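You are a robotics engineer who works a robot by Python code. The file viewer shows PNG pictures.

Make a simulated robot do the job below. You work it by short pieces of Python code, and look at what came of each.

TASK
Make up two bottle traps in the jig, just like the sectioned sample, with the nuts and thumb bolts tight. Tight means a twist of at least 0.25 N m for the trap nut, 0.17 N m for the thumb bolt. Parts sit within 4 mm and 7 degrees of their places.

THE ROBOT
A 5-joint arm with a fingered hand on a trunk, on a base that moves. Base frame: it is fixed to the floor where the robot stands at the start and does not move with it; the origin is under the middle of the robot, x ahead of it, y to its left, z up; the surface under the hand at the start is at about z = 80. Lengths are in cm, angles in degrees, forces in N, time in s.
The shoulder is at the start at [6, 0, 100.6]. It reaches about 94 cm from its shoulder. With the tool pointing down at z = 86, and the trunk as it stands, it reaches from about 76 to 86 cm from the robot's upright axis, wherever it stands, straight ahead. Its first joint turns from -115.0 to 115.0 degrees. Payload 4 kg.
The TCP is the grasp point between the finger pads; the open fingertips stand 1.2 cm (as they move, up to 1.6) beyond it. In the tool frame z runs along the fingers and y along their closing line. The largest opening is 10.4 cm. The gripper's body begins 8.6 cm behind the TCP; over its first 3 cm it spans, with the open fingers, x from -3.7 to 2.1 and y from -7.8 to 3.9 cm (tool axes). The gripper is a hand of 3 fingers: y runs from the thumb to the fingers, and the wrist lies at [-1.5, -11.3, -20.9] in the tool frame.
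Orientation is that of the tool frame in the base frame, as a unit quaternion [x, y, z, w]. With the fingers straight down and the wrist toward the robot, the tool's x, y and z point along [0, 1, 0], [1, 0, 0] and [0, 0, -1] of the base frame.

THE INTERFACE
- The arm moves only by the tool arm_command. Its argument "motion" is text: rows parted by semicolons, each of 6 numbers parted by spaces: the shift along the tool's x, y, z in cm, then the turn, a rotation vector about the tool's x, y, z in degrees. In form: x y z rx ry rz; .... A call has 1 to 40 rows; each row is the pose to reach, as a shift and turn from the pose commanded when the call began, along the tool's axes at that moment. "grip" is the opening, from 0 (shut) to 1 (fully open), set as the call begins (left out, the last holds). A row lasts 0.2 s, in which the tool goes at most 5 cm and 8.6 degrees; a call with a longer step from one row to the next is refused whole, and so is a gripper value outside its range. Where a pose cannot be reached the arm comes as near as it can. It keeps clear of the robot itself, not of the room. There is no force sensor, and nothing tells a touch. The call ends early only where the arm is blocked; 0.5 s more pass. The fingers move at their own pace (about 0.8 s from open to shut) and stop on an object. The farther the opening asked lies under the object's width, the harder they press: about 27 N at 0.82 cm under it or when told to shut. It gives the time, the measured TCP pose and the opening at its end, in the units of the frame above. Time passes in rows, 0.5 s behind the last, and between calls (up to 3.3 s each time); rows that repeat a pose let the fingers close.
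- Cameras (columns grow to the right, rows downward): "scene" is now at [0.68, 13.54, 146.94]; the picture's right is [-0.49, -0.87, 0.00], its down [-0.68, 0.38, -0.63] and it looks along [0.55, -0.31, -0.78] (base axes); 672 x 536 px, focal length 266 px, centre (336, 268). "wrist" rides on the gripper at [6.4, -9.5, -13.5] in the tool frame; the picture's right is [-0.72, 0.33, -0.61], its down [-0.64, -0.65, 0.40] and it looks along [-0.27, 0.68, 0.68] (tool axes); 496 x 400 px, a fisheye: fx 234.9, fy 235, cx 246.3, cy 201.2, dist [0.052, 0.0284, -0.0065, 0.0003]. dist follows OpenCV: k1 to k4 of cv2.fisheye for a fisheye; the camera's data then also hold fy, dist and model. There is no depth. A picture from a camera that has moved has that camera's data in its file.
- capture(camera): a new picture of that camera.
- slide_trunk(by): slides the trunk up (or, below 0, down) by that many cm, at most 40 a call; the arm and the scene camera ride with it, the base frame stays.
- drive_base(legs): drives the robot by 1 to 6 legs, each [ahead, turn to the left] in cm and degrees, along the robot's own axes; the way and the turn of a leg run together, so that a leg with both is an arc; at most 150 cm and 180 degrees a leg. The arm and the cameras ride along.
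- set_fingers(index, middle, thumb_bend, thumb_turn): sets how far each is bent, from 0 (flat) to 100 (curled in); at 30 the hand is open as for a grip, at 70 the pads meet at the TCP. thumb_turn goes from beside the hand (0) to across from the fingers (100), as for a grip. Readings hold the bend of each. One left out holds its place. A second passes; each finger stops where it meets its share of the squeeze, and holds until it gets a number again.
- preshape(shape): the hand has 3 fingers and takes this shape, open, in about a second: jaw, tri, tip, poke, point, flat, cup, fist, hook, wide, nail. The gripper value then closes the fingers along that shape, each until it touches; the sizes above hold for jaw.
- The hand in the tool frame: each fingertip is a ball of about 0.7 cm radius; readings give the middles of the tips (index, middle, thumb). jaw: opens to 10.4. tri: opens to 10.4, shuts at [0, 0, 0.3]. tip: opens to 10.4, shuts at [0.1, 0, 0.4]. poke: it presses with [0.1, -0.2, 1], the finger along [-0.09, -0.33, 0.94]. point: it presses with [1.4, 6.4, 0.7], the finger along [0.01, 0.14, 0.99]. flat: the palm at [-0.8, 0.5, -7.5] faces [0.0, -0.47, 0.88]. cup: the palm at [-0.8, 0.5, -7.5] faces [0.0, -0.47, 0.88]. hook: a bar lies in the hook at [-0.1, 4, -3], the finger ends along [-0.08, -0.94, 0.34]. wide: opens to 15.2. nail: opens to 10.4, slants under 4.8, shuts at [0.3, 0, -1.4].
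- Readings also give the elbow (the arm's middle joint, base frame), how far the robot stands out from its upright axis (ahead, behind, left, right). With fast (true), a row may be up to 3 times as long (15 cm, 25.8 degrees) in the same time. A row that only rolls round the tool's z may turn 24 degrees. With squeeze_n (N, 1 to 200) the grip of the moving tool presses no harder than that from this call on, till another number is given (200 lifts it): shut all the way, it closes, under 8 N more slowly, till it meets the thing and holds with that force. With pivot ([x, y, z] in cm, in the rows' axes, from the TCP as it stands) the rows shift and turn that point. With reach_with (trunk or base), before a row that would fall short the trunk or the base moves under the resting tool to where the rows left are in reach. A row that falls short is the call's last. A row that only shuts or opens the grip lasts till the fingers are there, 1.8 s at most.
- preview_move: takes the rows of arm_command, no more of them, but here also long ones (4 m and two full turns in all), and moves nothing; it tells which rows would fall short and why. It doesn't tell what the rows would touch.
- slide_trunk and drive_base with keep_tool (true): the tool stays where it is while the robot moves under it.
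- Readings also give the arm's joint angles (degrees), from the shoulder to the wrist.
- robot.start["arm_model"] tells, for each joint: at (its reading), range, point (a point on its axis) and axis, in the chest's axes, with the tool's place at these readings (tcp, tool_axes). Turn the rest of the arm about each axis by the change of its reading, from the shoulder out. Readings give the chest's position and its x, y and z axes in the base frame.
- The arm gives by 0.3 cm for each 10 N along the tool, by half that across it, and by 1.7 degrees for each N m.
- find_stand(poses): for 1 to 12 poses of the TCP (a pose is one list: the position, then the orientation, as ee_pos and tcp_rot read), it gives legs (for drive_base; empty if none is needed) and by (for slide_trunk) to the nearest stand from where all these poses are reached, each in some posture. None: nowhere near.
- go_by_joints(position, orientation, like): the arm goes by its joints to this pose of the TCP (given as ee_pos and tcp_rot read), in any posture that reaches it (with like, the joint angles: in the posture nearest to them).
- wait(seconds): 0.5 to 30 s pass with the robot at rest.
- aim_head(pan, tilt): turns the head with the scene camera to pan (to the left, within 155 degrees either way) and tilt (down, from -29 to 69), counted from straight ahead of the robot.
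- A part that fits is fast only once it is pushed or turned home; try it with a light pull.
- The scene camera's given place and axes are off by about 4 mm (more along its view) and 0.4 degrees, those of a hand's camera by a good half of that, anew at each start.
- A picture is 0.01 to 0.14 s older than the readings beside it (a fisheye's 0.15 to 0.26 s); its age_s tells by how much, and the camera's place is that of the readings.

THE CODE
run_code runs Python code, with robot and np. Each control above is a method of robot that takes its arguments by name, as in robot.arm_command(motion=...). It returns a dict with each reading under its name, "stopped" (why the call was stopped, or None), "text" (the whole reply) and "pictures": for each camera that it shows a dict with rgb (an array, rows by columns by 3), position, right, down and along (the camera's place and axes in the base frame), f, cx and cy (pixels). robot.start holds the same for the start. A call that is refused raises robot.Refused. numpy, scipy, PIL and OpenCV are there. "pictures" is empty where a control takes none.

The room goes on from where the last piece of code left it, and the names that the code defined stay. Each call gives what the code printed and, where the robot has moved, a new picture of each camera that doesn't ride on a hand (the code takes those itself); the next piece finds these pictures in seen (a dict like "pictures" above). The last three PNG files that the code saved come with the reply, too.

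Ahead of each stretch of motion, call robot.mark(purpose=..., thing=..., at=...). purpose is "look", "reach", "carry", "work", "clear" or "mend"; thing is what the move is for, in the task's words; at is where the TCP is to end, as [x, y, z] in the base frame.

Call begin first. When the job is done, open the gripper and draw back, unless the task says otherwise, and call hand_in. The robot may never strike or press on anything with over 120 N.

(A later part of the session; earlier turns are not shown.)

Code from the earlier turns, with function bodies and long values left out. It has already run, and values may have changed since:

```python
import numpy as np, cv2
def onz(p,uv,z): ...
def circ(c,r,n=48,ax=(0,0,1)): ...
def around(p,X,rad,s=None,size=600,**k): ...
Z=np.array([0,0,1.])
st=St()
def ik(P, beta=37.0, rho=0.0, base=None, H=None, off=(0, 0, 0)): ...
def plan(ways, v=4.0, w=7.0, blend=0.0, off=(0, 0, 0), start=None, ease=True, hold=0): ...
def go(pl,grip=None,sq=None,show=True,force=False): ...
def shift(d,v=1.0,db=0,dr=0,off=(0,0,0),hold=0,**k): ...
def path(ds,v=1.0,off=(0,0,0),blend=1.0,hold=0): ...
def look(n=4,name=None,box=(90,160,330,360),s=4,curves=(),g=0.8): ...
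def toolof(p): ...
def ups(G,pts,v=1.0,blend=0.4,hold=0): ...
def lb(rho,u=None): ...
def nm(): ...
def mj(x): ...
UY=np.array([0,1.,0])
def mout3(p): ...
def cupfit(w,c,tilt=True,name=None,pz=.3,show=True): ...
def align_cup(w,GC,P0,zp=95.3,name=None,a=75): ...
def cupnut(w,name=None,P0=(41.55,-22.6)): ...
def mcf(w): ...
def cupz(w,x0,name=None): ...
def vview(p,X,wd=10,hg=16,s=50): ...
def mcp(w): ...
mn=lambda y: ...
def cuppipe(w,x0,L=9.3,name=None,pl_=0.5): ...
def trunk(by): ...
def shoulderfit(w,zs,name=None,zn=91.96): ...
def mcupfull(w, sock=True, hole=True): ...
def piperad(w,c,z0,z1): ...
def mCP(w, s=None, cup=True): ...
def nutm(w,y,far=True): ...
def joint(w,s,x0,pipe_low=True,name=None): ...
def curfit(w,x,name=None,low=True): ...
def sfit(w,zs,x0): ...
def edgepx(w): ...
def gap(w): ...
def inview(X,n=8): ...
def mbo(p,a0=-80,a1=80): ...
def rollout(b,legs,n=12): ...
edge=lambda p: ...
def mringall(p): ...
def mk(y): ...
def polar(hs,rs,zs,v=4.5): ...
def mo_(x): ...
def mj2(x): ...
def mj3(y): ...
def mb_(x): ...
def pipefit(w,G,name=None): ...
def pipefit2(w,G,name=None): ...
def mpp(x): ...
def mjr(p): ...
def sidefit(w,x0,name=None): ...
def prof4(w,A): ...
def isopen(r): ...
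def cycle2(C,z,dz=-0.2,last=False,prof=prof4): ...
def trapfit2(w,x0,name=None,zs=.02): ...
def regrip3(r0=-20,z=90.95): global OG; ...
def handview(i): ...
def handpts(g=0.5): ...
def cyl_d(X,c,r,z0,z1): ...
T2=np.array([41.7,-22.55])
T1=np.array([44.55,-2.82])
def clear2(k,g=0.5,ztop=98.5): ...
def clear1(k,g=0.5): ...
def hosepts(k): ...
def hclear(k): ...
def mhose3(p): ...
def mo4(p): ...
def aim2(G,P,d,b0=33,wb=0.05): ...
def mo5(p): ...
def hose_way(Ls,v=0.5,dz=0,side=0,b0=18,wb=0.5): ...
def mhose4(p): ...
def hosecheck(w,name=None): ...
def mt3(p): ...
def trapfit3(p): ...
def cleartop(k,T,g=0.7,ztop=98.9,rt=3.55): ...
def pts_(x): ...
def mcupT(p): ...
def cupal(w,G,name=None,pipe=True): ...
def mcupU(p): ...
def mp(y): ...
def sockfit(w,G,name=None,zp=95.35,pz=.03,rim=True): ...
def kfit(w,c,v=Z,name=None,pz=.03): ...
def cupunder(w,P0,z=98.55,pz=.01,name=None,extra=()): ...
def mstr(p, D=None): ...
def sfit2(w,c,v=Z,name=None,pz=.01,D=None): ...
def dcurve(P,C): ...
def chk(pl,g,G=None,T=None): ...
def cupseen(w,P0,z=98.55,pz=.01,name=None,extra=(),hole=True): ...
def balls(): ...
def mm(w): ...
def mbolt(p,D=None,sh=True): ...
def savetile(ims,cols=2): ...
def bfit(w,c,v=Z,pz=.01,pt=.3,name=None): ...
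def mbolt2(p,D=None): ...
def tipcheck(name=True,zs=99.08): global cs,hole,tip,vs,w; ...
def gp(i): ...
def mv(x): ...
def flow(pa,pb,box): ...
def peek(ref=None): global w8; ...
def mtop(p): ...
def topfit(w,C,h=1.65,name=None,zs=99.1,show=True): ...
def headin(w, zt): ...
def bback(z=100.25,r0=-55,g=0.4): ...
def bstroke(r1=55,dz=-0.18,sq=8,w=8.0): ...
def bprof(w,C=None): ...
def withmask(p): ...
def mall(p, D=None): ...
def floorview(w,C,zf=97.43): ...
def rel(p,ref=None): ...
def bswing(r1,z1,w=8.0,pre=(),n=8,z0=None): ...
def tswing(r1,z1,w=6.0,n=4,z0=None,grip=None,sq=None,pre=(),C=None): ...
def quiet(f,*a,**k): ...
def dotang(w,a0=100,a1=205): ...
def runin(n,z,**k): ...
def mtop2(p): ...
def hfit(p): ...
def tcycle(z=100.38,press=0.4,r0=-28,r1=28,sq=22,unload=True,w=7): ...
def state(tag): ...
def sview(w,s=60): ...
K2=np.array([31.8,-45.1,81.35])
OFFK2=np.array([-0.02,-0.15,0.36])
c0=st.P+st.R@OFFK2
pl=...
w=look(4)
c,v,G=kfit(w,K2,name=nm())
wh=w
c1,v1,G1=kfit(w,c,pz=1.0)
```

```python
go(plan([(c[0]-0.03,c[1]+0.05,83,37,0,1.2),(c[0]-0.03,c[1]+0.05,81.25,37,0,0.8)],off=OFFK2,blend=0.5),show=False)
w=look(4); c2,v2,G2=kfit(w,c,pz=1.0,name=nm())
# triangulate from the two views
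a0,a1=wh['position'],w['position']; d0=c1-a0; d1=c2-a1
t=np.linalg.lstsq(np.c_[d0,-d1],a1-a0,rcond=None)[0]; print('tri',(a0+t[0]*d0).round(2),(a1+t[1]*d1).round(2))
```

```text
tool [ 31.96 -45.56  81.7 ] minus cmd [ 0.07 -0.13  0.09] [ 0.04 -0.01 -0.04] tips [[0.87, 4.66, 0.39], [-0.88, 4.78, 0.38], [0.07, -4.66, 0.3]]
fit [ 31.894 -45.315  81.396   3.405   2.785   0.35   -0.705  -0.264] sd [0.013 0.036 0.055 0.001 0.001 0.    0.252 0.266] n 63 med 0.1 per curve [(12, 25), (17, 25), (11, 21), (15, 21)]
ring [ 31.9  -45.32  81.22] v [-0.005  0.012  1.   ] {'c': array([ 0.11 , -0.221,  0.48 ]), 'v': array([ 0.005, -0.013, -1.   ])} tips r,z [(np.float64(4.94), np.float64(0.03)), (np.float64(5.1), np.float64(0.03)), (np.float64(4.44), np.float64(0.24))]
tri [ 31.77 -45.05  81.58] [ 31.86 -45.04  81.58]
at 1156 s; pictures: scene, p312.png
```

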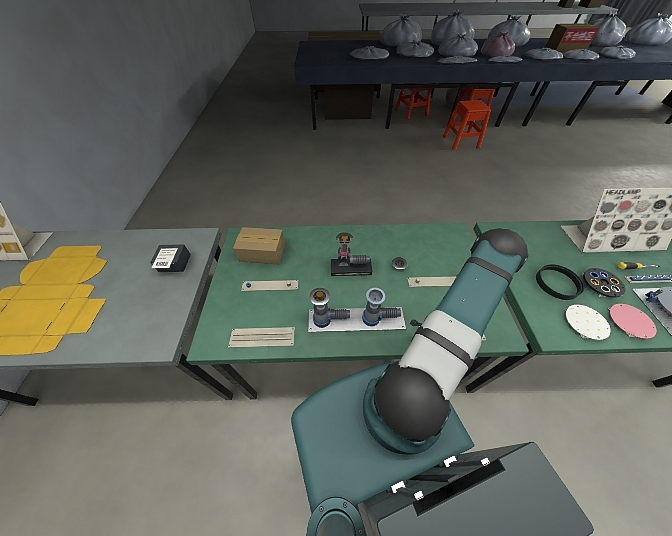

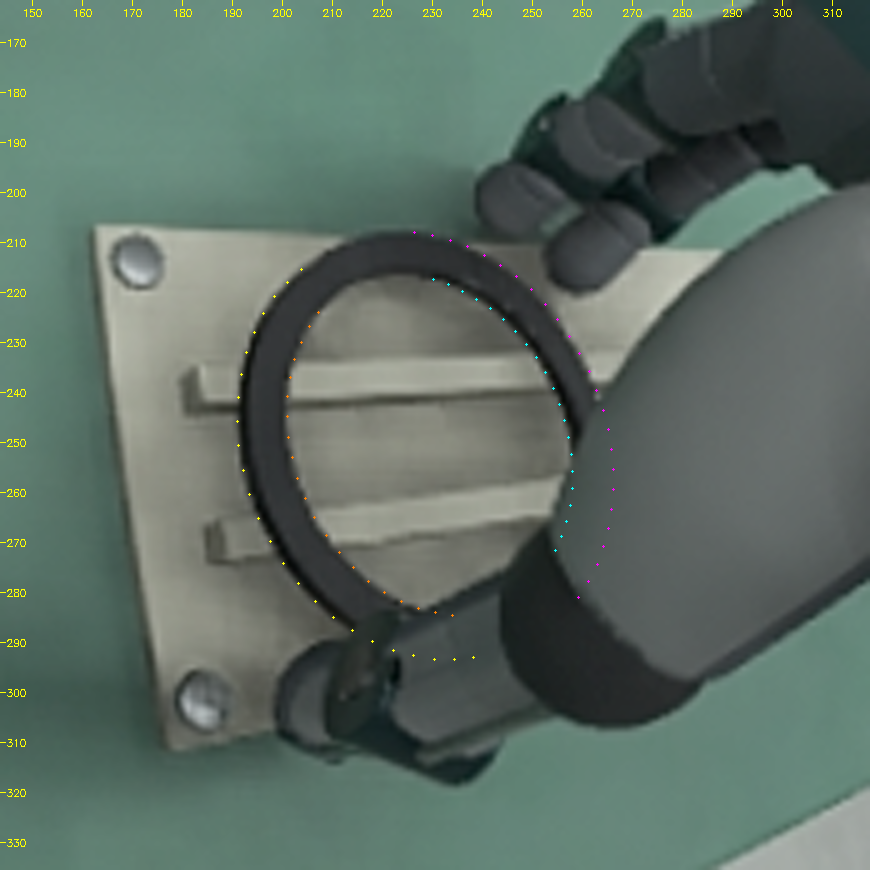

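```python
d=st.R@np.array([0.12,-0.12,0]); d[2]=-0.08
go(shift(d,v=0.3),show=False)
go(shift((0,0,0),hold=1),grip=0,sq=6,show=False)
w=look(4); c,v,G=kfit(w,c2,pz=1.0,name=nm()); print(st.r['gripper_width'])
```

```text
tool [ 32.   -45.38  81.59] minus cmd [ 0.1  -0.13  0.06] [ 0.08 -0.08 -0.12] tips [[0.84, 3.85, 0.39], [-0.92, 3.85, 0.4], [-0.05, -3.72, 0.32]]
fit [ 32.112 -45.424  81.626   3.405   2.785   0.35   -0.034  -0.997] sd [0.018 0.045 0.064 0.001 0.001 0.    0.272 0.264] n 58 med 0.1 per curve [(10, 25), (15, 25), (11, 21), (14, 21)]
ring [ 32.12 -45.42  81.45] v [-0.017  0.001  1.   ] {'c': array([0.06 , 0.108, 0.135]), 'v': array([-0.011, -0.012, -1.   ])} tips r,z [(np.float64(3.82), np.float64(-0.31)), (np.float64(3.87), np.float64(-0.3)), (np.float64(3.83), np.float64(-0.14))]
6.21
at 1159 s; pictures: scene, p313.png
```

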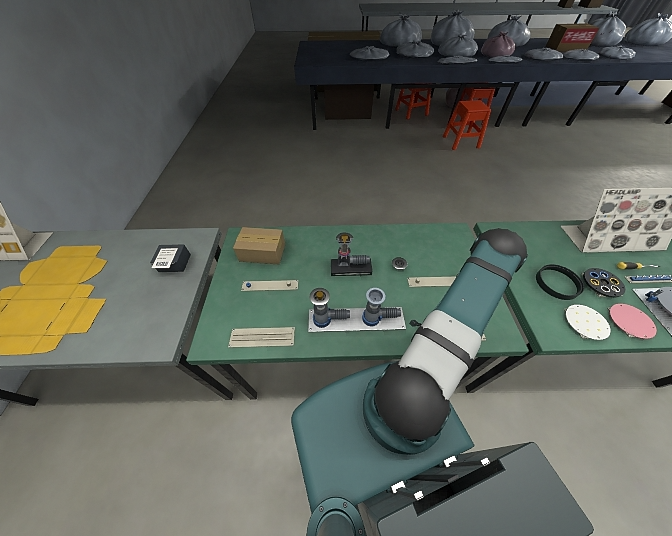

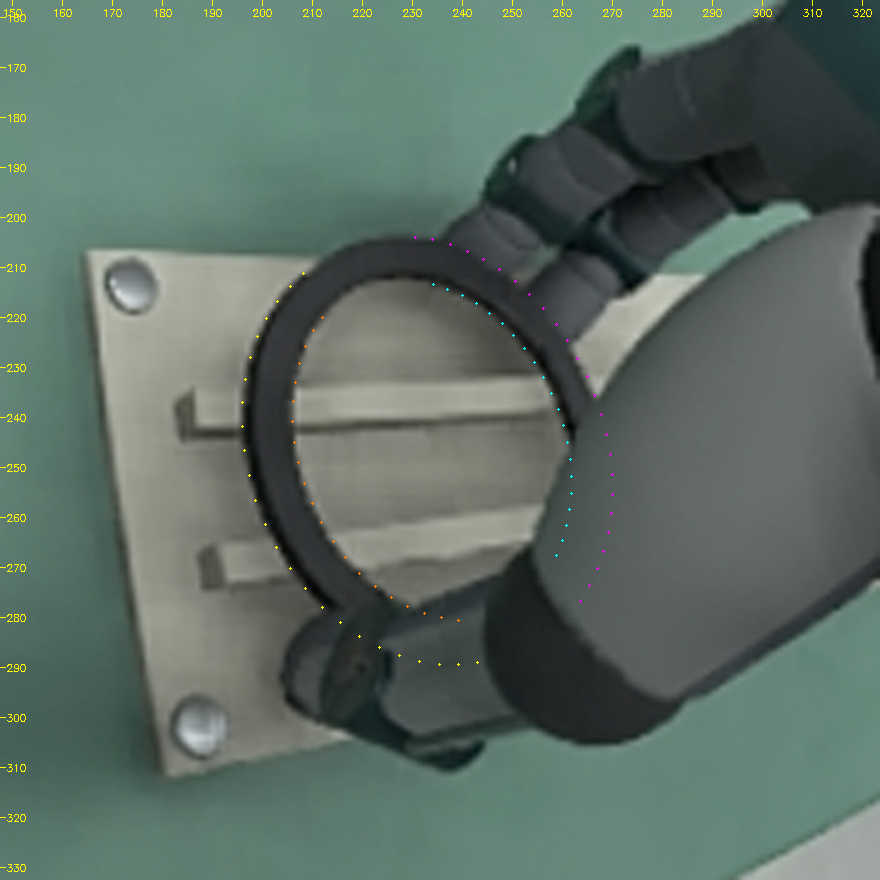

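```python
GK=dict(c=np.array([0.0,0.13,0.22]),v=np.array([0,0,-1.]))
robot.mark(purpose='carry',thing='black gasket',at=[41.65,-22.55,99.0])
c0=st.P+st.R@GK['c']
pl=plan([(c0[0],c0[1],c0[2]+3,37,0,1.5),(34,-40,97,37,0,4),(40,-26.5,102.3,37,0,3.5),(41.65,-22.55,101.5,37,0,1.8),(41.65,-22.55,100.3,37,0,0.9)],off=GK['c'],blend=1.8)
print([ (round(cleartop(k,T2,0.6,98.6),1),round(min(cyl_d(circ(k['P']+k['R']@GK['c'],3.4,24),T2,3.55,80,98.8)),1)) for k in pl])
go(pl,show=False)
w=look(4); Pt,Rt=toolof(w); c,v,G=kfit(w,Pt+Rt@GK['c'],pz=0.3)
x=cupunder(w,(41.65,-22.55),z=98.5,pz=.003,name=nm(),extra=[circ(c+v*.175,3.405,60,v)])
print('need',(x[:2]-c[:2]).round(2))
```

```text
[(np.float64(10.7), np.float64(17.9)), (np.float64(10.6), np.float64(17.9)), (np.float64(10.4), np.float64(17.6)), (np.float64(9.6), np.float64(16.1)), (np.float64(9.8), np.float64(14.6)), (np.float64(11.3), np.float64(13.0)), (np.float64(12.2), np.float64(10.6)), (np.float64(9.7), np.float64(7.5)), (np.float64(7.0), np.float64(4.5)), (np.float64(4.2), np.float64(2.5)), (np.float64(2.7), np.float64(3.1)), (np.float64(2.5), np.float64(3.2)), (np.float64(2.2), np.float64(2.9)), (np.float64(1.7), np.float64(2.4)), (np.float64(1.0), np.float64(1.7)), (np.float64(0.8), np.float64(1.5))]
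tool [ 41.54 -22.56 100.57] minus cmd [ 0.01 -0.04  0.05] [-0.02  0.11 -0.03] tips [[0.85, 3.78, 0.37], [-0.89, 3.83, 0.32], [-0.06, -3.77, 0.31]]
fit [ 41.714 -22.579 100.582   3.405   2.785   0.35    2.064  -1.444] sd [0.042 0.03  0.068 0.002 0.002 0.001 0.252 0.326] n 59 med 0.11 per curve [(10, 25), (16, 25), (11, 21), (14, 21)]
ring [ 41.72 -22.57 100.41] v [-0.025 -0.036  0.999] {'c': array([0.035, 0.179, 0.162]), 'v': array([-0.042, -0.017, -0.999])} tips r,z [(np.float64(3.69), np.float64(-0.3)), (np.float64(3.77), np.float64(-0.18)), (np.float64(3.95), np.float64(-0.08))]
fit [ 41.594 -22.396  98.5     0.355  -0.14 ] sd [0.011 0.017 0.002 0.149 0.117] n 57 med 0.12 per curve [(14, 14), (5, 12), (13, 18), (20, 20)]
need [-0.13  0.18]
at 1162 s; pictures: scene, p314.png
```

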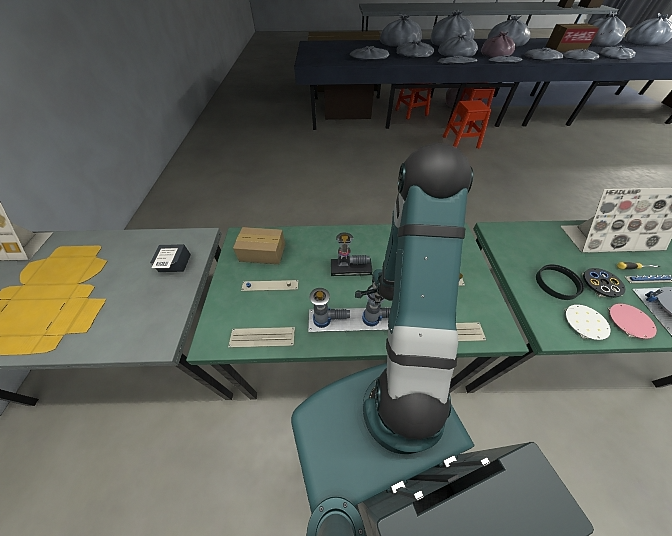

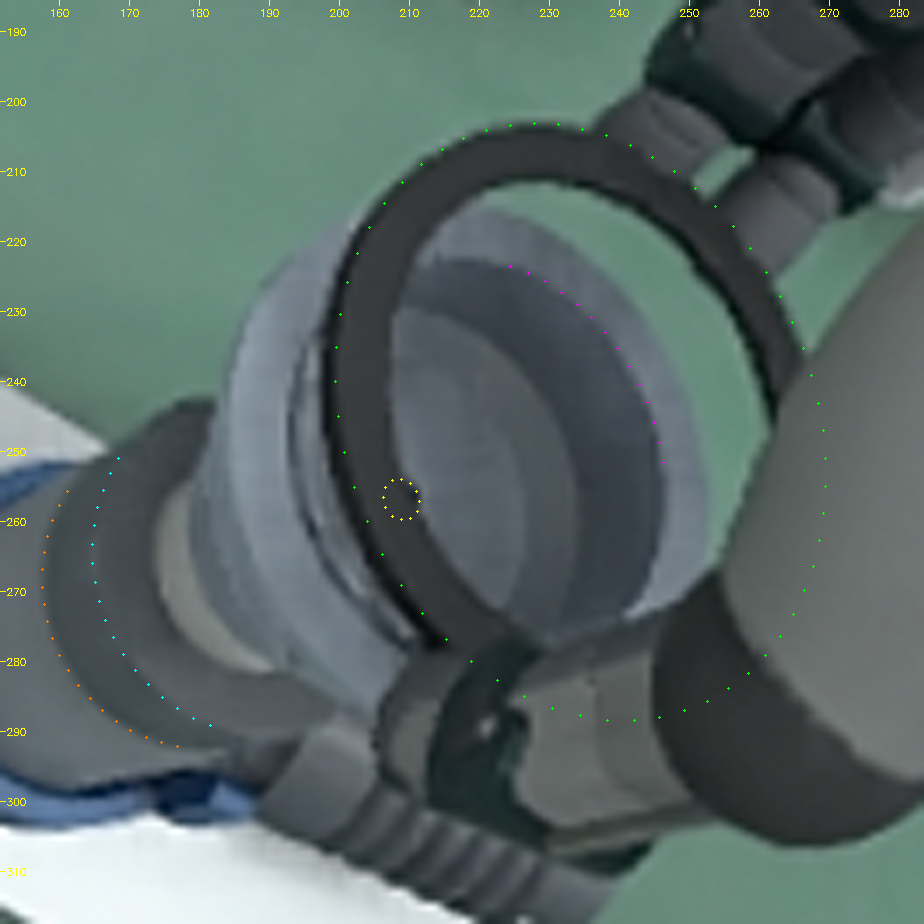

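```python
def kstep(z,need,v_=0.6,name=True):
    global w,c,v,G,x
    c0=st.P+st.R@G['c']; Pt,Rt=toolof(w); dz=(Pt-st.P)[2]
    go(ups(G,[(c0[0]+need[0],c0[1]+need[1],z-dz,v_)]),show=False)
    w=look(4); Pt,Rt=toolof(w); c,v,G=kfit(w,Pt+Rt@G['c'],Rt@G['v'],pz=0.03)
    x=cupunder(w,x[:2],z=98.5,pz=.003,name=nm() if name else None,extra=[circ(c+v*.175,3.405,60,v)])
    print('need',(x[:2]-c[:2]).round(2))
kstep(99.15,x[:2]-c[:2])
```

```text
tool [ 41.5  -22.47  99.46] minus cmd [ 0.09 -0.12  0.19] [-0.13 -0.15 -0.01] tips [[0.85, 3.78, 0.37], [-0.89, 3.83, 0.32], [-0.06, -3.77, 0.31]]
fit [ 41.67  -22.447  99.467   3.405   2.786   0.35    0.165  -0.493] sd [0.011 0.008 0.015 0.002 0.002 0.001 0.25  0.174] n 58 med 0.11 per curve [(9, 25), (16, 25), (11, 21), (14, 21)]
ring [ 41.67 -22.45  99.29] v [-0.009 -0.003  1.   ] {'c': array([0.063, 0.171, 0.162]), 'v': array([-0.048, -0.022, -0.999])} tips r,z [(np.float64(3.69), np.float64(-0.32)), (np.float64(3.78), np.float64(-0.19)), (np.float64(3.94), np.float64(-0.06))]
fit [ 41.741 -22.557  98.5    -0.192   0.616] sd [0.013 0.014 0.002 0.129 0.125] n 49 med 0.11 per curve [(2, 14), (8, 12), (14, 18), (20, 20)]
need [ 0.07 -0.11]
at 1163 s; pictures: scene, p315.png
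```

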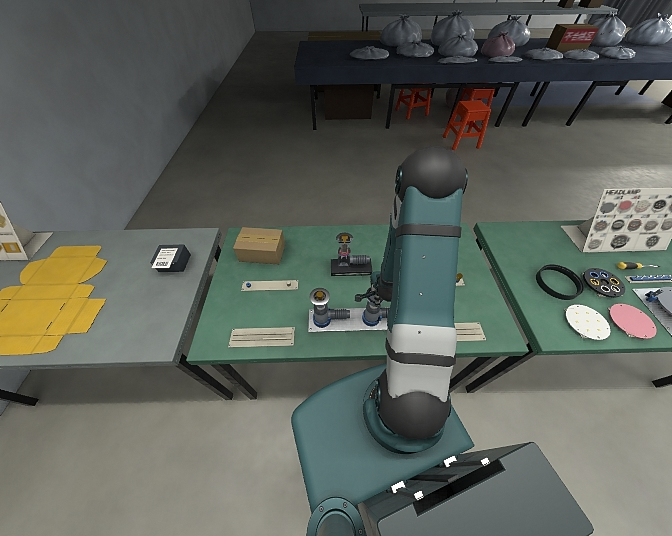

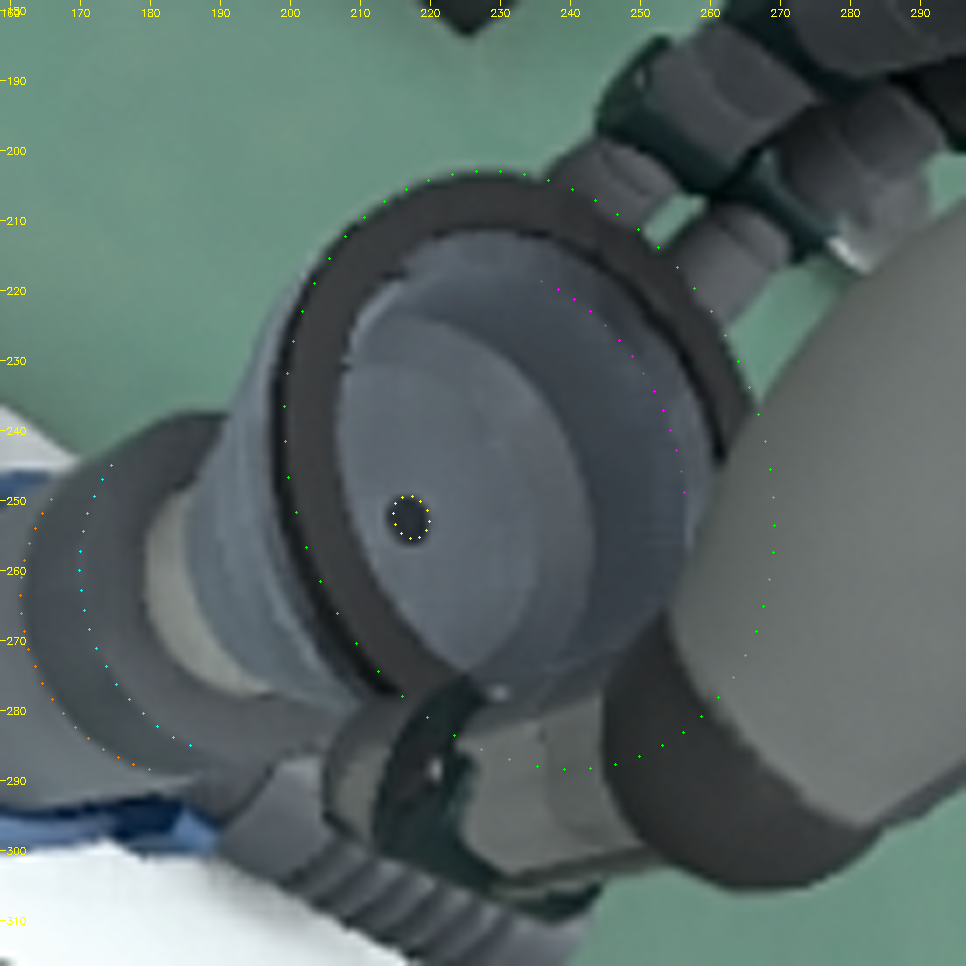

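```python
c0=st.P+st.R@G['c']
go(plan([(c0[0]+0.07,c0[1]-0.11,c0[2]-0.35,st.beta,st.rho,0.25)],off=G['c']),show=False)
w=look(4); Pt,Rt=toolof(w); c,v,G=kfit(w,Pt+Rt@G['c'],Rt@G['v'],pz=0.1)
x=cupunder(w,x[:2],z=98.5,pz=.003,name=nm(),extra=[circ(c+v*.175,3.405,60,v)]); print('need',(x[:2]-c[:2]).round(2))
```

```text
tool [ 41.53 -22.49  99.09] minus cmd [ 0.06 -0.03  0.18] [-0.04  0.17  0.19] tips [[0.85, 3.78, 0.37], [-0.89, 3.83, 0.32], [0.01, -3.69, 0.28]]
fit [ 41.738 -22.469  99.052   3.404   2.786   0.35   -0.144  -0.605] sd [0.034 0.023 0.054 0.002 0.002 0.001 0.265 0.281] n 56 med 0.11 per curve [(9, 25), (15, 25), (11, 21), (13, 21)]
ring [ 41.74 -22.47  98.88] v [-0.011  0.003  1.   ] {'c': array([0.066, 0.205, 0.209]), 'v': array([-0.043, -0.03 , -0.999])} tips r,z [(np.float64(3.65), np.float64(-0.3)), (np.float64(3.75), np.float64(-0.18)), (np.float64(3.9), np.float64(0.05))]
fit [ 41.629 -22.56   98.5     0.446  -0.111] sd [0.016 0.029 0.003 0.286 0.188] n 55 med 0.2 per curve [(9, 14), (10, 12), (11, 18), (20, 20)]
need [-0.11 -0.09]
at 1164 s; pictures: scene, p316.png
```

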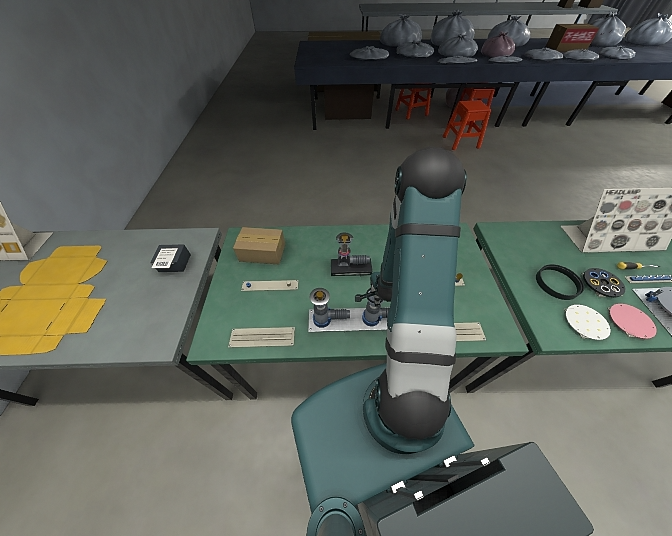

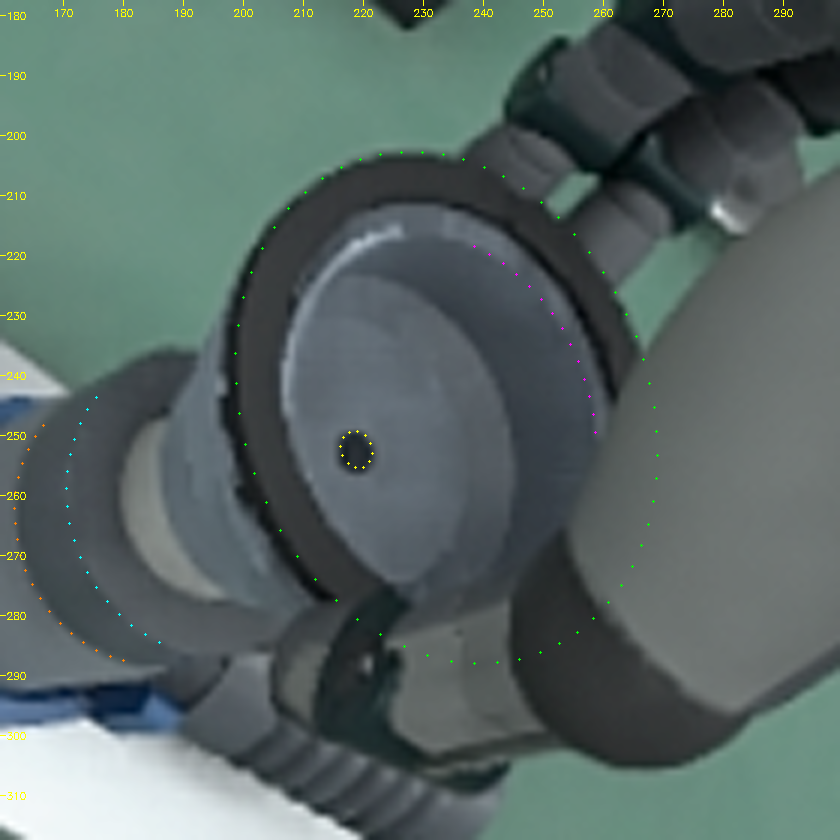

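```python
go(path([(-0.09,-0.1,0,0.15),(-0.09,-0.1,-0.22,0.15)],blend=0),show=False)
w=look(4); Pt,Rt=toolof(w); c,v,G=kfit(w,Pt+Rt@G['c'],Rt@G['v'],pz=0.1)
x=cupunder(w,x[:2],z=98.5,pz=.003,name=nm(),extra=[circ(c+v*.175,3.405,60,v)]); print('need',(x[:2]-c[:2]).round(2))
```

```text
tool [ 41.44 -22.53  99.02] minus cmd [0.06 0.03 0.32] [-0.18  0.18  0.31] tips [[0.85, 3.78, 0.37], [-0.89, 3.83, 0.32], [0.01, -3.69, 0.28]]
fit [ 41.639 -22.492  99.003   3.405   2.785   0.35   -0.775  -0.835] sd [0.026 0.018 0.041 0.001 0.001 0.    0.227 0.219] n 57 med 0.1 per curve [(9, 25), (16, 25), (11, 21), (13, 21)]
ring [ 41.64 -22.49  98.83] v [-0.015  0.014  1.   ] {'c': array([0.079, 0.191, 0.183]), 'v': array([-0.035, -0.036, -0.999])} tips r,z [(np.float64(3.66), np.float64(-0.34)), (np.float64(3.76), np.float64(-0.23)), (np.float64(3.88), np.float64(0.05))]
fit [ 41.506 -22.602  98.5     0.843  -0.745] sd [0.016 0.027 0.003 0.261 0.179] n 59 med 0.2 per curve [(10, 14), (11, 12), (13, 18), (20, 20)]
need [-0.14 -0.11]
at 1165 s; pictures: scene, p317.png
```

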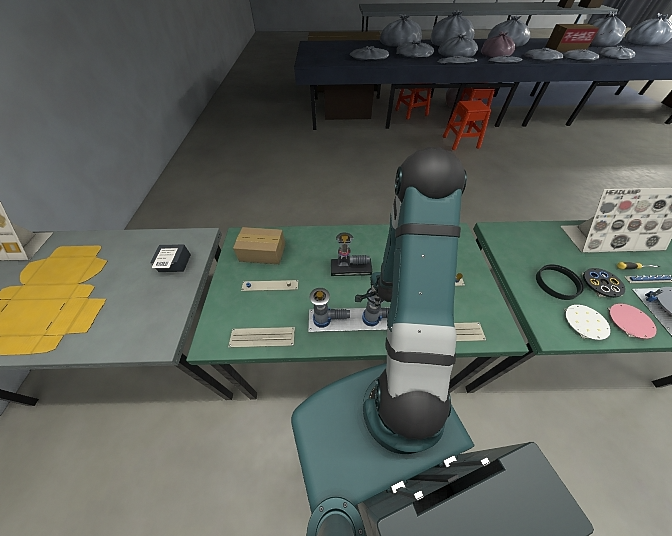

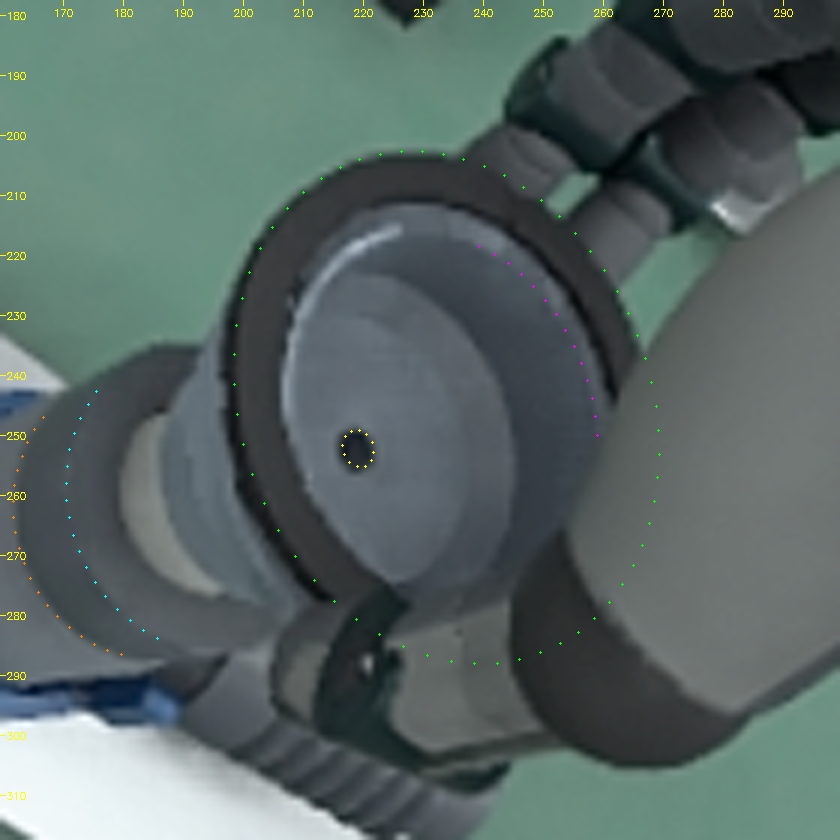

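```python
robot.mark(purpose='clear',thing='black gasket',at=list((st.P+[0,0,3]).round(1)))
go(shift((0,0,0.1),v=0.2),grip=0.8,show=False)
w=look(4); c,v,G=kfit(w,c-Z*.12,Z,pz=0.1)
x=cupunder(w,x[:2],z=98.5,pz=.1,name=nm(),extra=[circ(c+v*.175,3.405,60,v)]); print('ring minus cup',(c-x[:3]).round(2))
```

```text
tool [ 41.24 -22.59  98.91] minus cmd [-0.15 -0.03  0.12] [-0.14  0.28  0.23] tips [[0.94, 4.24, 0.42], [-0.9, 4.12, 0.37], [0.04, -4.1, 0.28]]
fit [ 41.534 -22.549  98.975   3.405   2.785   0.35   -0.827  -0.759] sd [0.042 0.029 0.068 0.002 0.002 0.001 0.261 0.333] n 58 med 0.11 per curve [(9, 25), (17, 25), (10, 21), (14, 21)]
ring [ 41.54 -22.55  98.8 ] v [-0.013  0.014  1.   ] {'c': array([0.097, 0.291, 0.101]), 'v': array([-0.034, -0.037, -0.999])} tips r,z [(np.float64(4.02), np.float64(-0.49)), (np.float64(3.95), np.float64(-0.38)), (np.float64(4.39), np.float64(-0.01))]
fit [ 41.408 -22.636  98.594   0.794  -0.63 ] sd [0.082 0.08  0.099 0.433 0.443] n 57 med 0.22 per curve [(9, 14), (11, 12), (12, 18), (20, 20)]
ring minus cup [0.13 0.08 0.21]
at 1166 s; pictures: scene, p318.png
```

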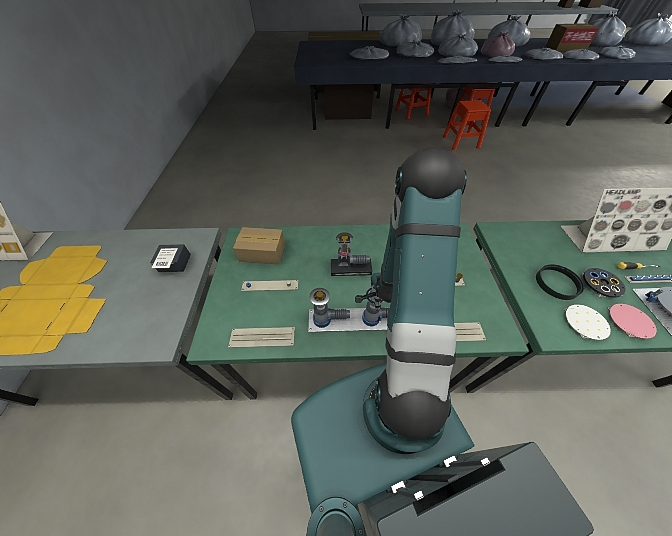

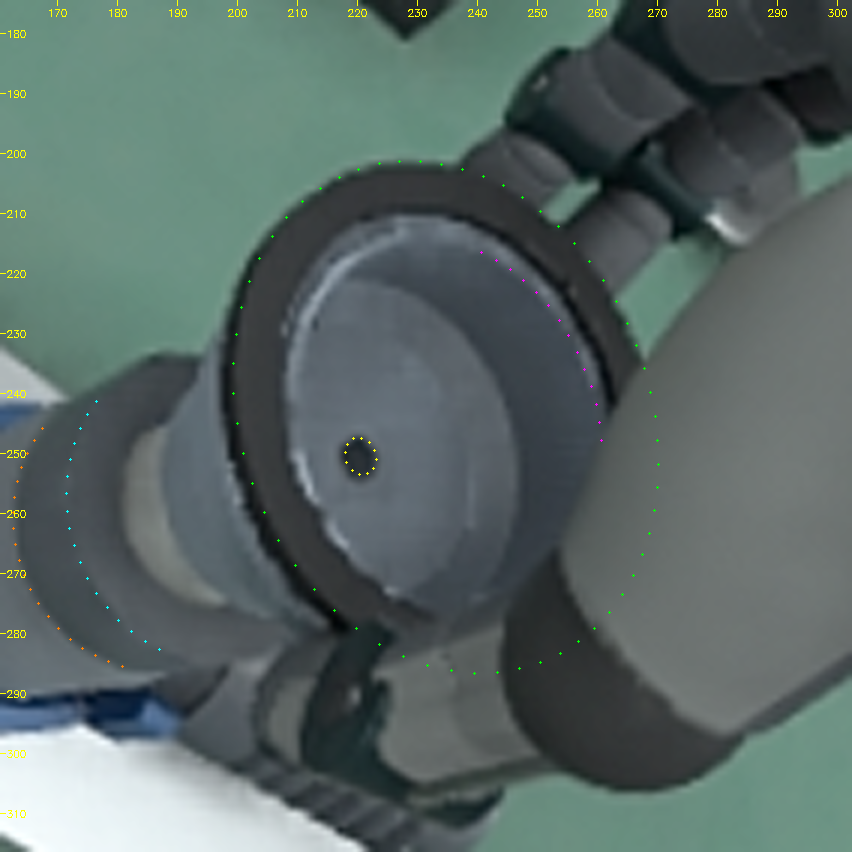

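```python
pl=path([(0,0,0.05,0.1),(0,0,2.2,1.2)],blend=0)
go([pl[0]]*2+pl,grip=0.82,sq=12,show=False)
w=look(4); c,v,G=kfit(w,c,Z,pz=0.3)
cc,vc=cupfit(w,np.array([41.6,-22.55,98.5]),pz=.3)
x=cupunder(w,cc[:2],z=98.5,pz=.2,name=nm(),extra=[circ(c+v*.175,3.405,60,v)]); print('ring minus cup',(c-x[:3]).round(2))
```

```text
tool [ 41.27 -22.57 101.06] minus cmd [-0.11 -0.01  0.06] [-0.14  0.25  0.22] tips [[0.69, 5.02, 0.37], [-0.91, 5.04, 0.4], [0.05, -5.17, 0.3]]
fit [ 41.649 -22.445  99.132   3.405   2.785   0.35   -0.221   0.729] sd [0.016 0.014 0.031 0.001 0.001 0.    0.189 0.176] n 81 med 0.1 per curve [(16, 25), (20, 25), (20, 21), (17, 21)]
ring [ 41.65 -22.45  98.96] v [0.013 0.004 1.   ] {'c': array([0.286, 0.386, 2.08 ]), 'v': array([-0.039, -0.009, -0.999])} tips r,z [(np.float64(4.67), np.float64(1.65)), (np.float64(4.8), np.float64(1.68)), (np.float64(5.54), np.float64(1.84))]
fit [ 41.503 -22.525  98.649   3.39    2.554   0.366   1.811   4.825   1.039] sd [0.072 0.063 0.145 0.001 0.026 0.032 0.062 0.706 0.625] n 67 med 0.19 per curve [(8, 33), (14, 25), (25, 33), (11, 12)]
cup [ 41.5  -22.52  98.65] in tool [0.195 0.266 2.395] tilt [4.8 1. ]
fit [ 41.713 -22.606  98.539   0.606   0.409] sd [0.04  0.041 0.055 0.228 0.229] n 59 med 0.14 per curve [(14, 14), (10, 12), (10, 18), (20, 20)]
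ring minus cup [-0.07  0.16  0.42]
at 1168 s; pictures: scene, p319.png
```

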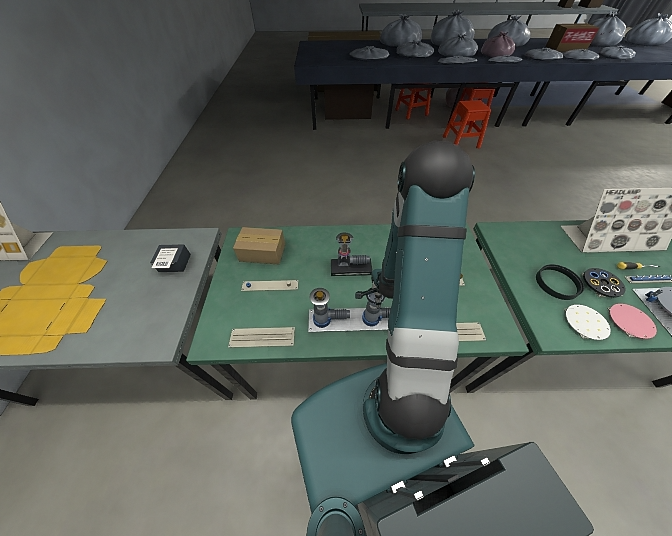

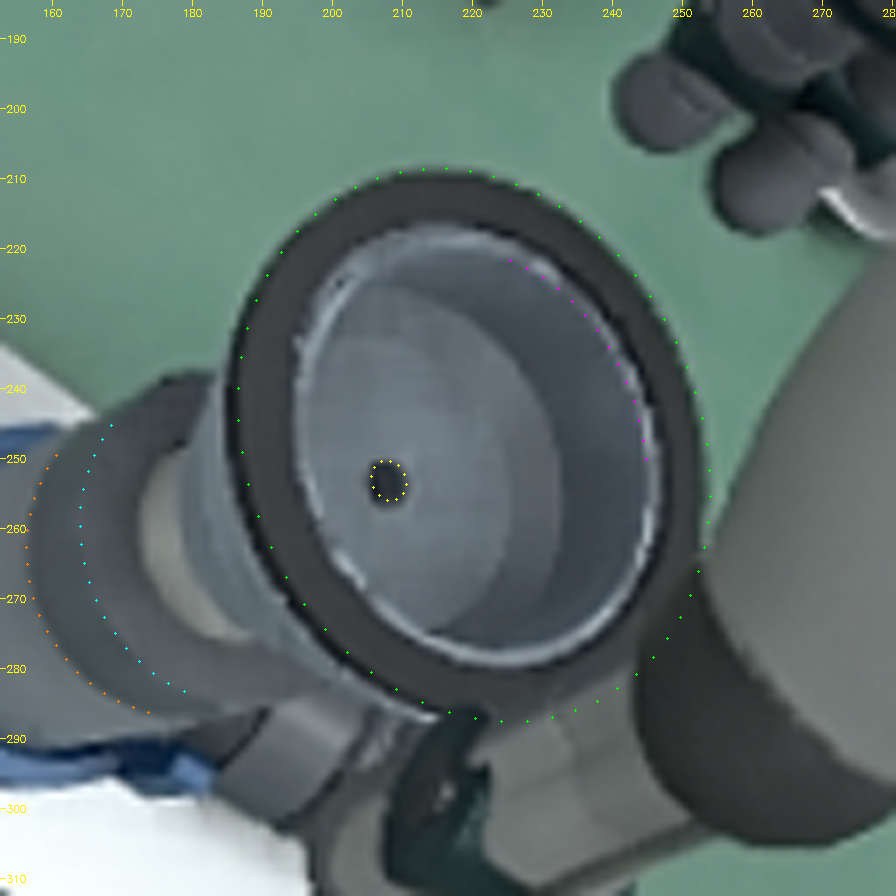

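```python
OFFT=np.array([0.0,0.0,-0.7])
S2=np.array([66.95,-42.85,81.9])
robot.mark(purpose='reach',thing='strainer',at=[66.95,-42.85,81.2])
c0=st.P+st.R@OFFT
pl=plan([(c0[0]+1,c0[1]-1,c0[2]+1.8,37,0,2.0),(52,-31.5,103,37,0,4.5),(65,-41.5,92,37,0,4.5),(S2[0],S2[1],85.5,37,0,2.2)],off=OFFT,blend=2.0)
print([(round(cleartop(k,T2,0.82,99),1),k['ok']) for k in pl])
go(pl,grip=0.8,show=False)
w=look(4); around(w,S2,7,size=700,curves=[circ(S2,3.555,40)],name=nm())
c,v,G=sfit2(w,S2,pz=.3,name=nm())
```

```text
[(np.float64(1.3), True), (np.float64(2.5), True), (np.float64(2.6), True), (np.float64(2.5), True), (np.float64(4.7), True), (np.float64(7.4), True), (np.float64(10.0), True), (np.float64(11.6), True), (np.float64(13.0), True), (np.float64(14.6), True), (np.float64(15.1), True), (np.float64(15.6), True), (np.float64(15.2), True), (np.float64(15.1), True)]
tool [ 66.88 -42.84  84.91] minus cmd [-0.07  0.01  0.11] [-0.1   0.14  0.12] tips [[0.79, 4.91, 0.35], [-0.83, 4.94, 0.38], [-0.02, -4.96, 0.27]]
fit [ 66.89  -42.677  82.047  -0.307   0.034] sd [0.009 0.011 0.023 0.132 0.128] n 128 med 0.1 per curve [(22, 33), (18, 25), (28, 30), (21, 23), (6, 6), (8, 8), (20, 21)]
strainer [ 66.89 -42.68  82.05] v [0.001 0.005 1.   ] {'c': array([ 0.154, -0.059,  2.866]), 'v': array([ 0.002, -0.003, -1.   ])} tips r,z [(5.02, 2.5), (5.1, 2.47), (4.9, 2.61)]
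at 1171 s; pictures: scene, p320.png, p321.png
```

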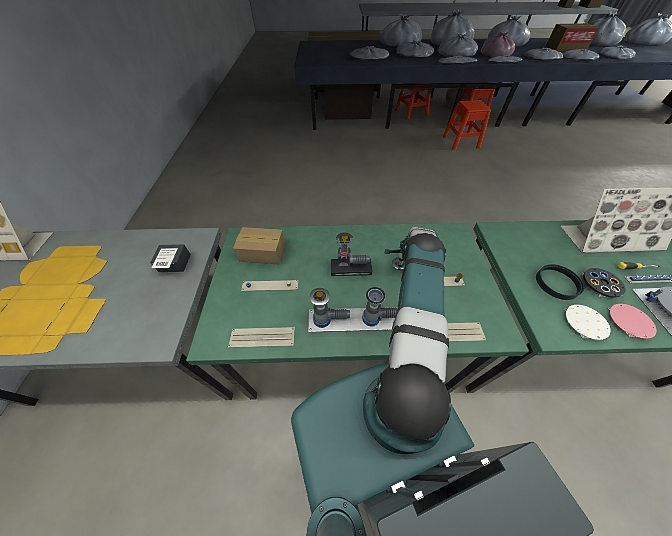

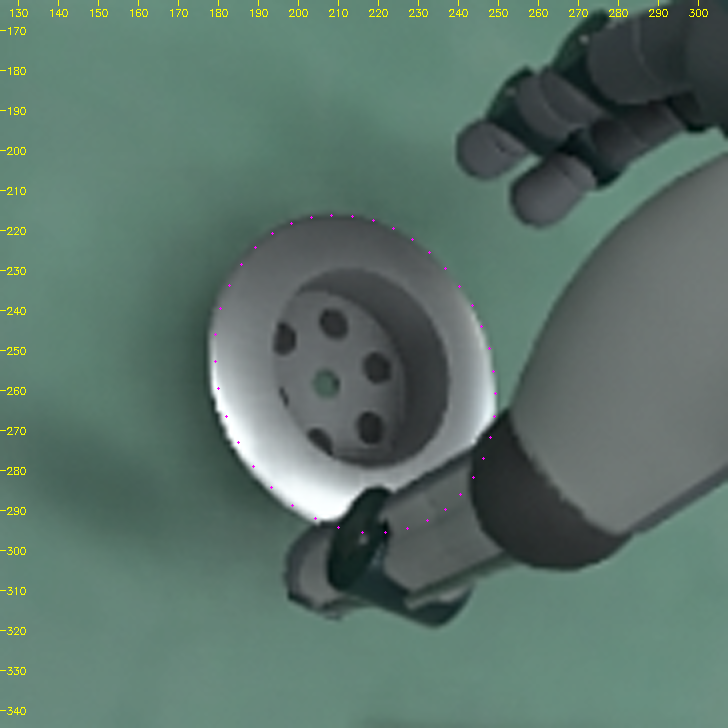

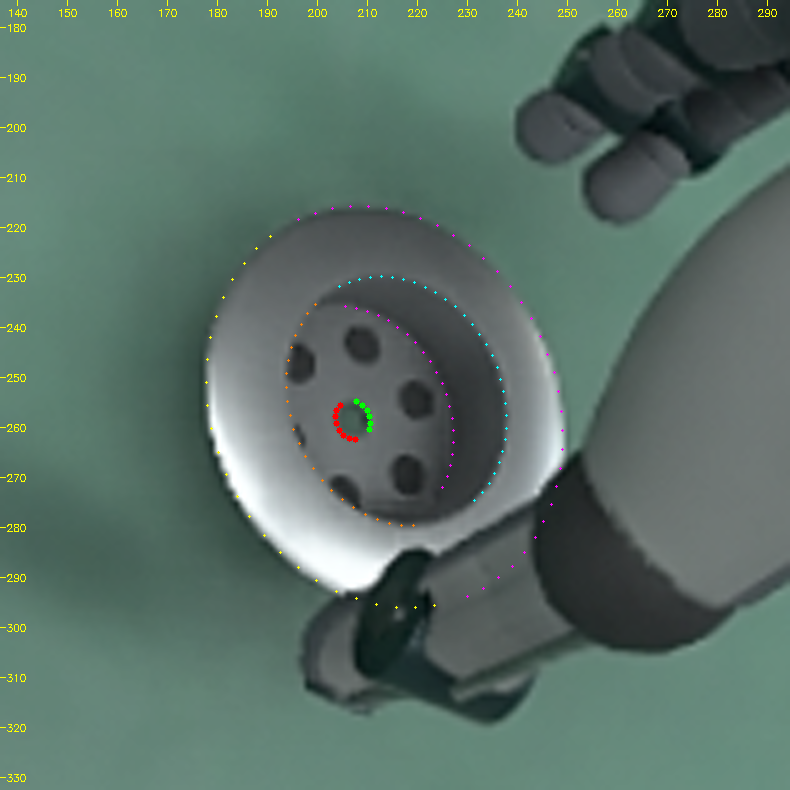

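```python
d=st.R@np.array([0.07,-0.06,0]); 
go(path([(d[0],d[1],-2.2,1.3),(d[0],d[1],-3.55,0.7)],blend=0.3),show=False)
w=look(4); c,v,G=sfit2(w,c,pz=.3,name=nm())
```

```text
tool [ 66.86 -42.85  81.35] minus cmd [-0.07 -0.09  0.1 ] [-0.07  0.11  0.05] tips [[0.79, 4.91, 0.35], [-0.83, 4.94, 0.38], [-0.02, -4.96, 0.27]]
fit [ 66.934 -42.783  82.075   0.05    0.008] sd [0.024 0.027 0.046 0.206 0.249] n 94 med 0.18 per curve [(14, 33), (17, 25), (10, 30), (18, 23), (6, 6), (8, 8), (16, 21)]
strainer [ 66.93 -42.78  82.08] v [ 0.    -0.001  1.   ] {'c': array([ 0.095,  0.039, -0.728]), 'v': array([-0.003, -0.001, -1.   ])} tips r,z [(4.92, -1.08), (4.99, -1.11), (5.0, -0.99)]
at 1173 s; pictures: scene, p322.png
```

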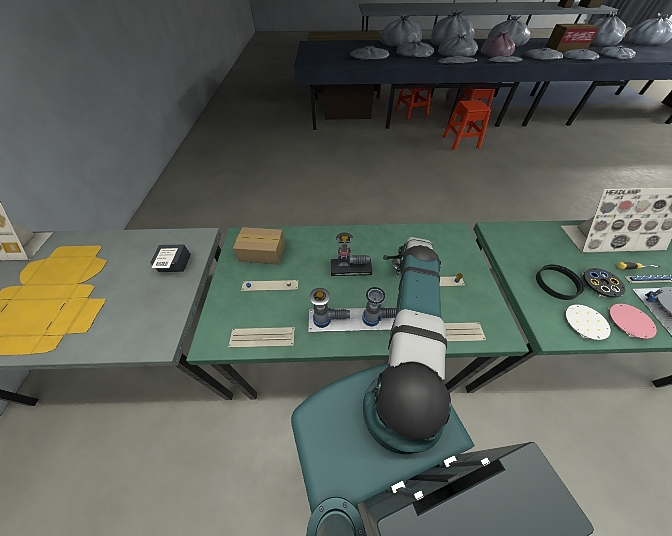

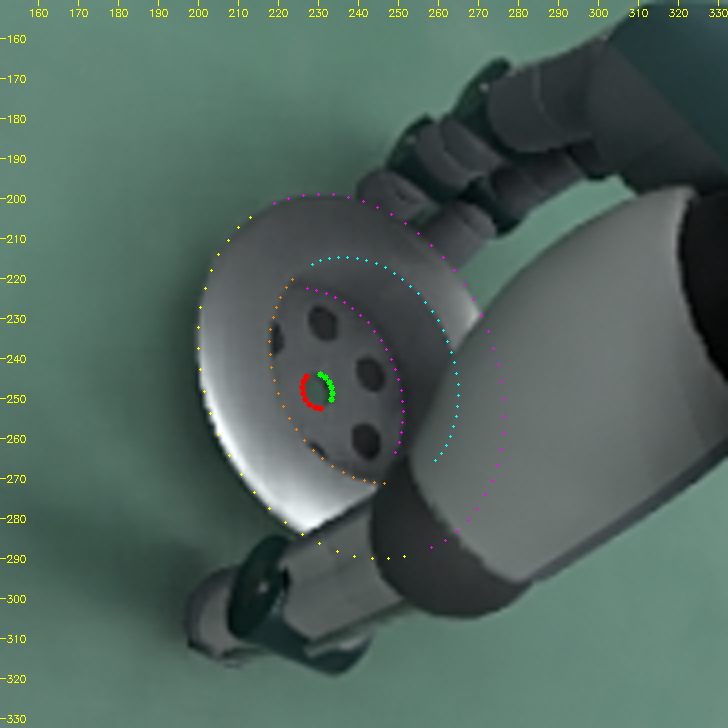

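```python
go(shift((0,0,0),hold=1),grip=0.6,sq=3,show=False)
w=look(4); c,v,G=sfit2(w,c,pz=.3)
if max(abs(G['c'][0]-0.1),abs(G['c'][1]))<0.35 and st.r['fingertips'][0][1]<4.0:
    robot.mark(purpose='carry',thing='strainer',at=[41.65,-22.55,99.8])
    go(shift((0,0,1.8),v=0.6),show=False)
    w=look(4); c,v,G=sfit2(w,c+[0,0,1.7],pz=.4,name=nm())
```

```text
tool [ 66.85 -42.85  81.3 ] minus cmd [-0.07 -0.09  0.05] [-0.06  0.15  0.05] tips [[0.89, 3.98, 0.47], [-0.95, 3.51, 0.52], [-0.01, -3.89, 0.33]]
fit [ 66.945 -42.84   82.022   0.053  -0.19 ] sd [0.028 0.031 0.055 0.223 0.297] n 93 med 0.19 per curve [(12, 33), (15, 25), (14, 30), (17, 23), (6, 6), (8, 8), (16, 21)]
strainer [ 66.95 -42.84  82.02] v [-0.003 -0.001  1.   ] {'c': array([ 0.044,  0.08 , -0.724]), 'v': array([-0.004, -0.005, -1.   ])} tips r,z [(3.98, -1.22), (3.57, -1.26), (3.97, -1.04)]
tool [ 66.95 -42.8   83.05] minus cmd [ 0.02 -0.04 -0.  ] [-0.07  0.08  0.05] tips [[0.92, 3.76, 0.4], [-0.92, 3.62, 0.41], [0.12, -3.81, 0.3]]
fit [ 66.979 -42.75   83.791   1.951  -1.094] sd [0.023 0.026 0.042 0.176 0.196] n 81 med 0.15 per curve [(13, 33), (14, 25), (6, 30), (16, 23), (1, 6), (8, 8), (18, 21)]
strainer [ 66.98 -42.75  83.79] v [-0.019 -0.034  0.999] {'c': array([ 0.059,  0.007, -0.742]), 'v': array([-0.041, -0.003, -0.999])} tips r,z [(3.84, -1.19), (3.75, -1.12), (3.82, -1.03)]
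at 1176 s; pictures: scene, p323.png
```

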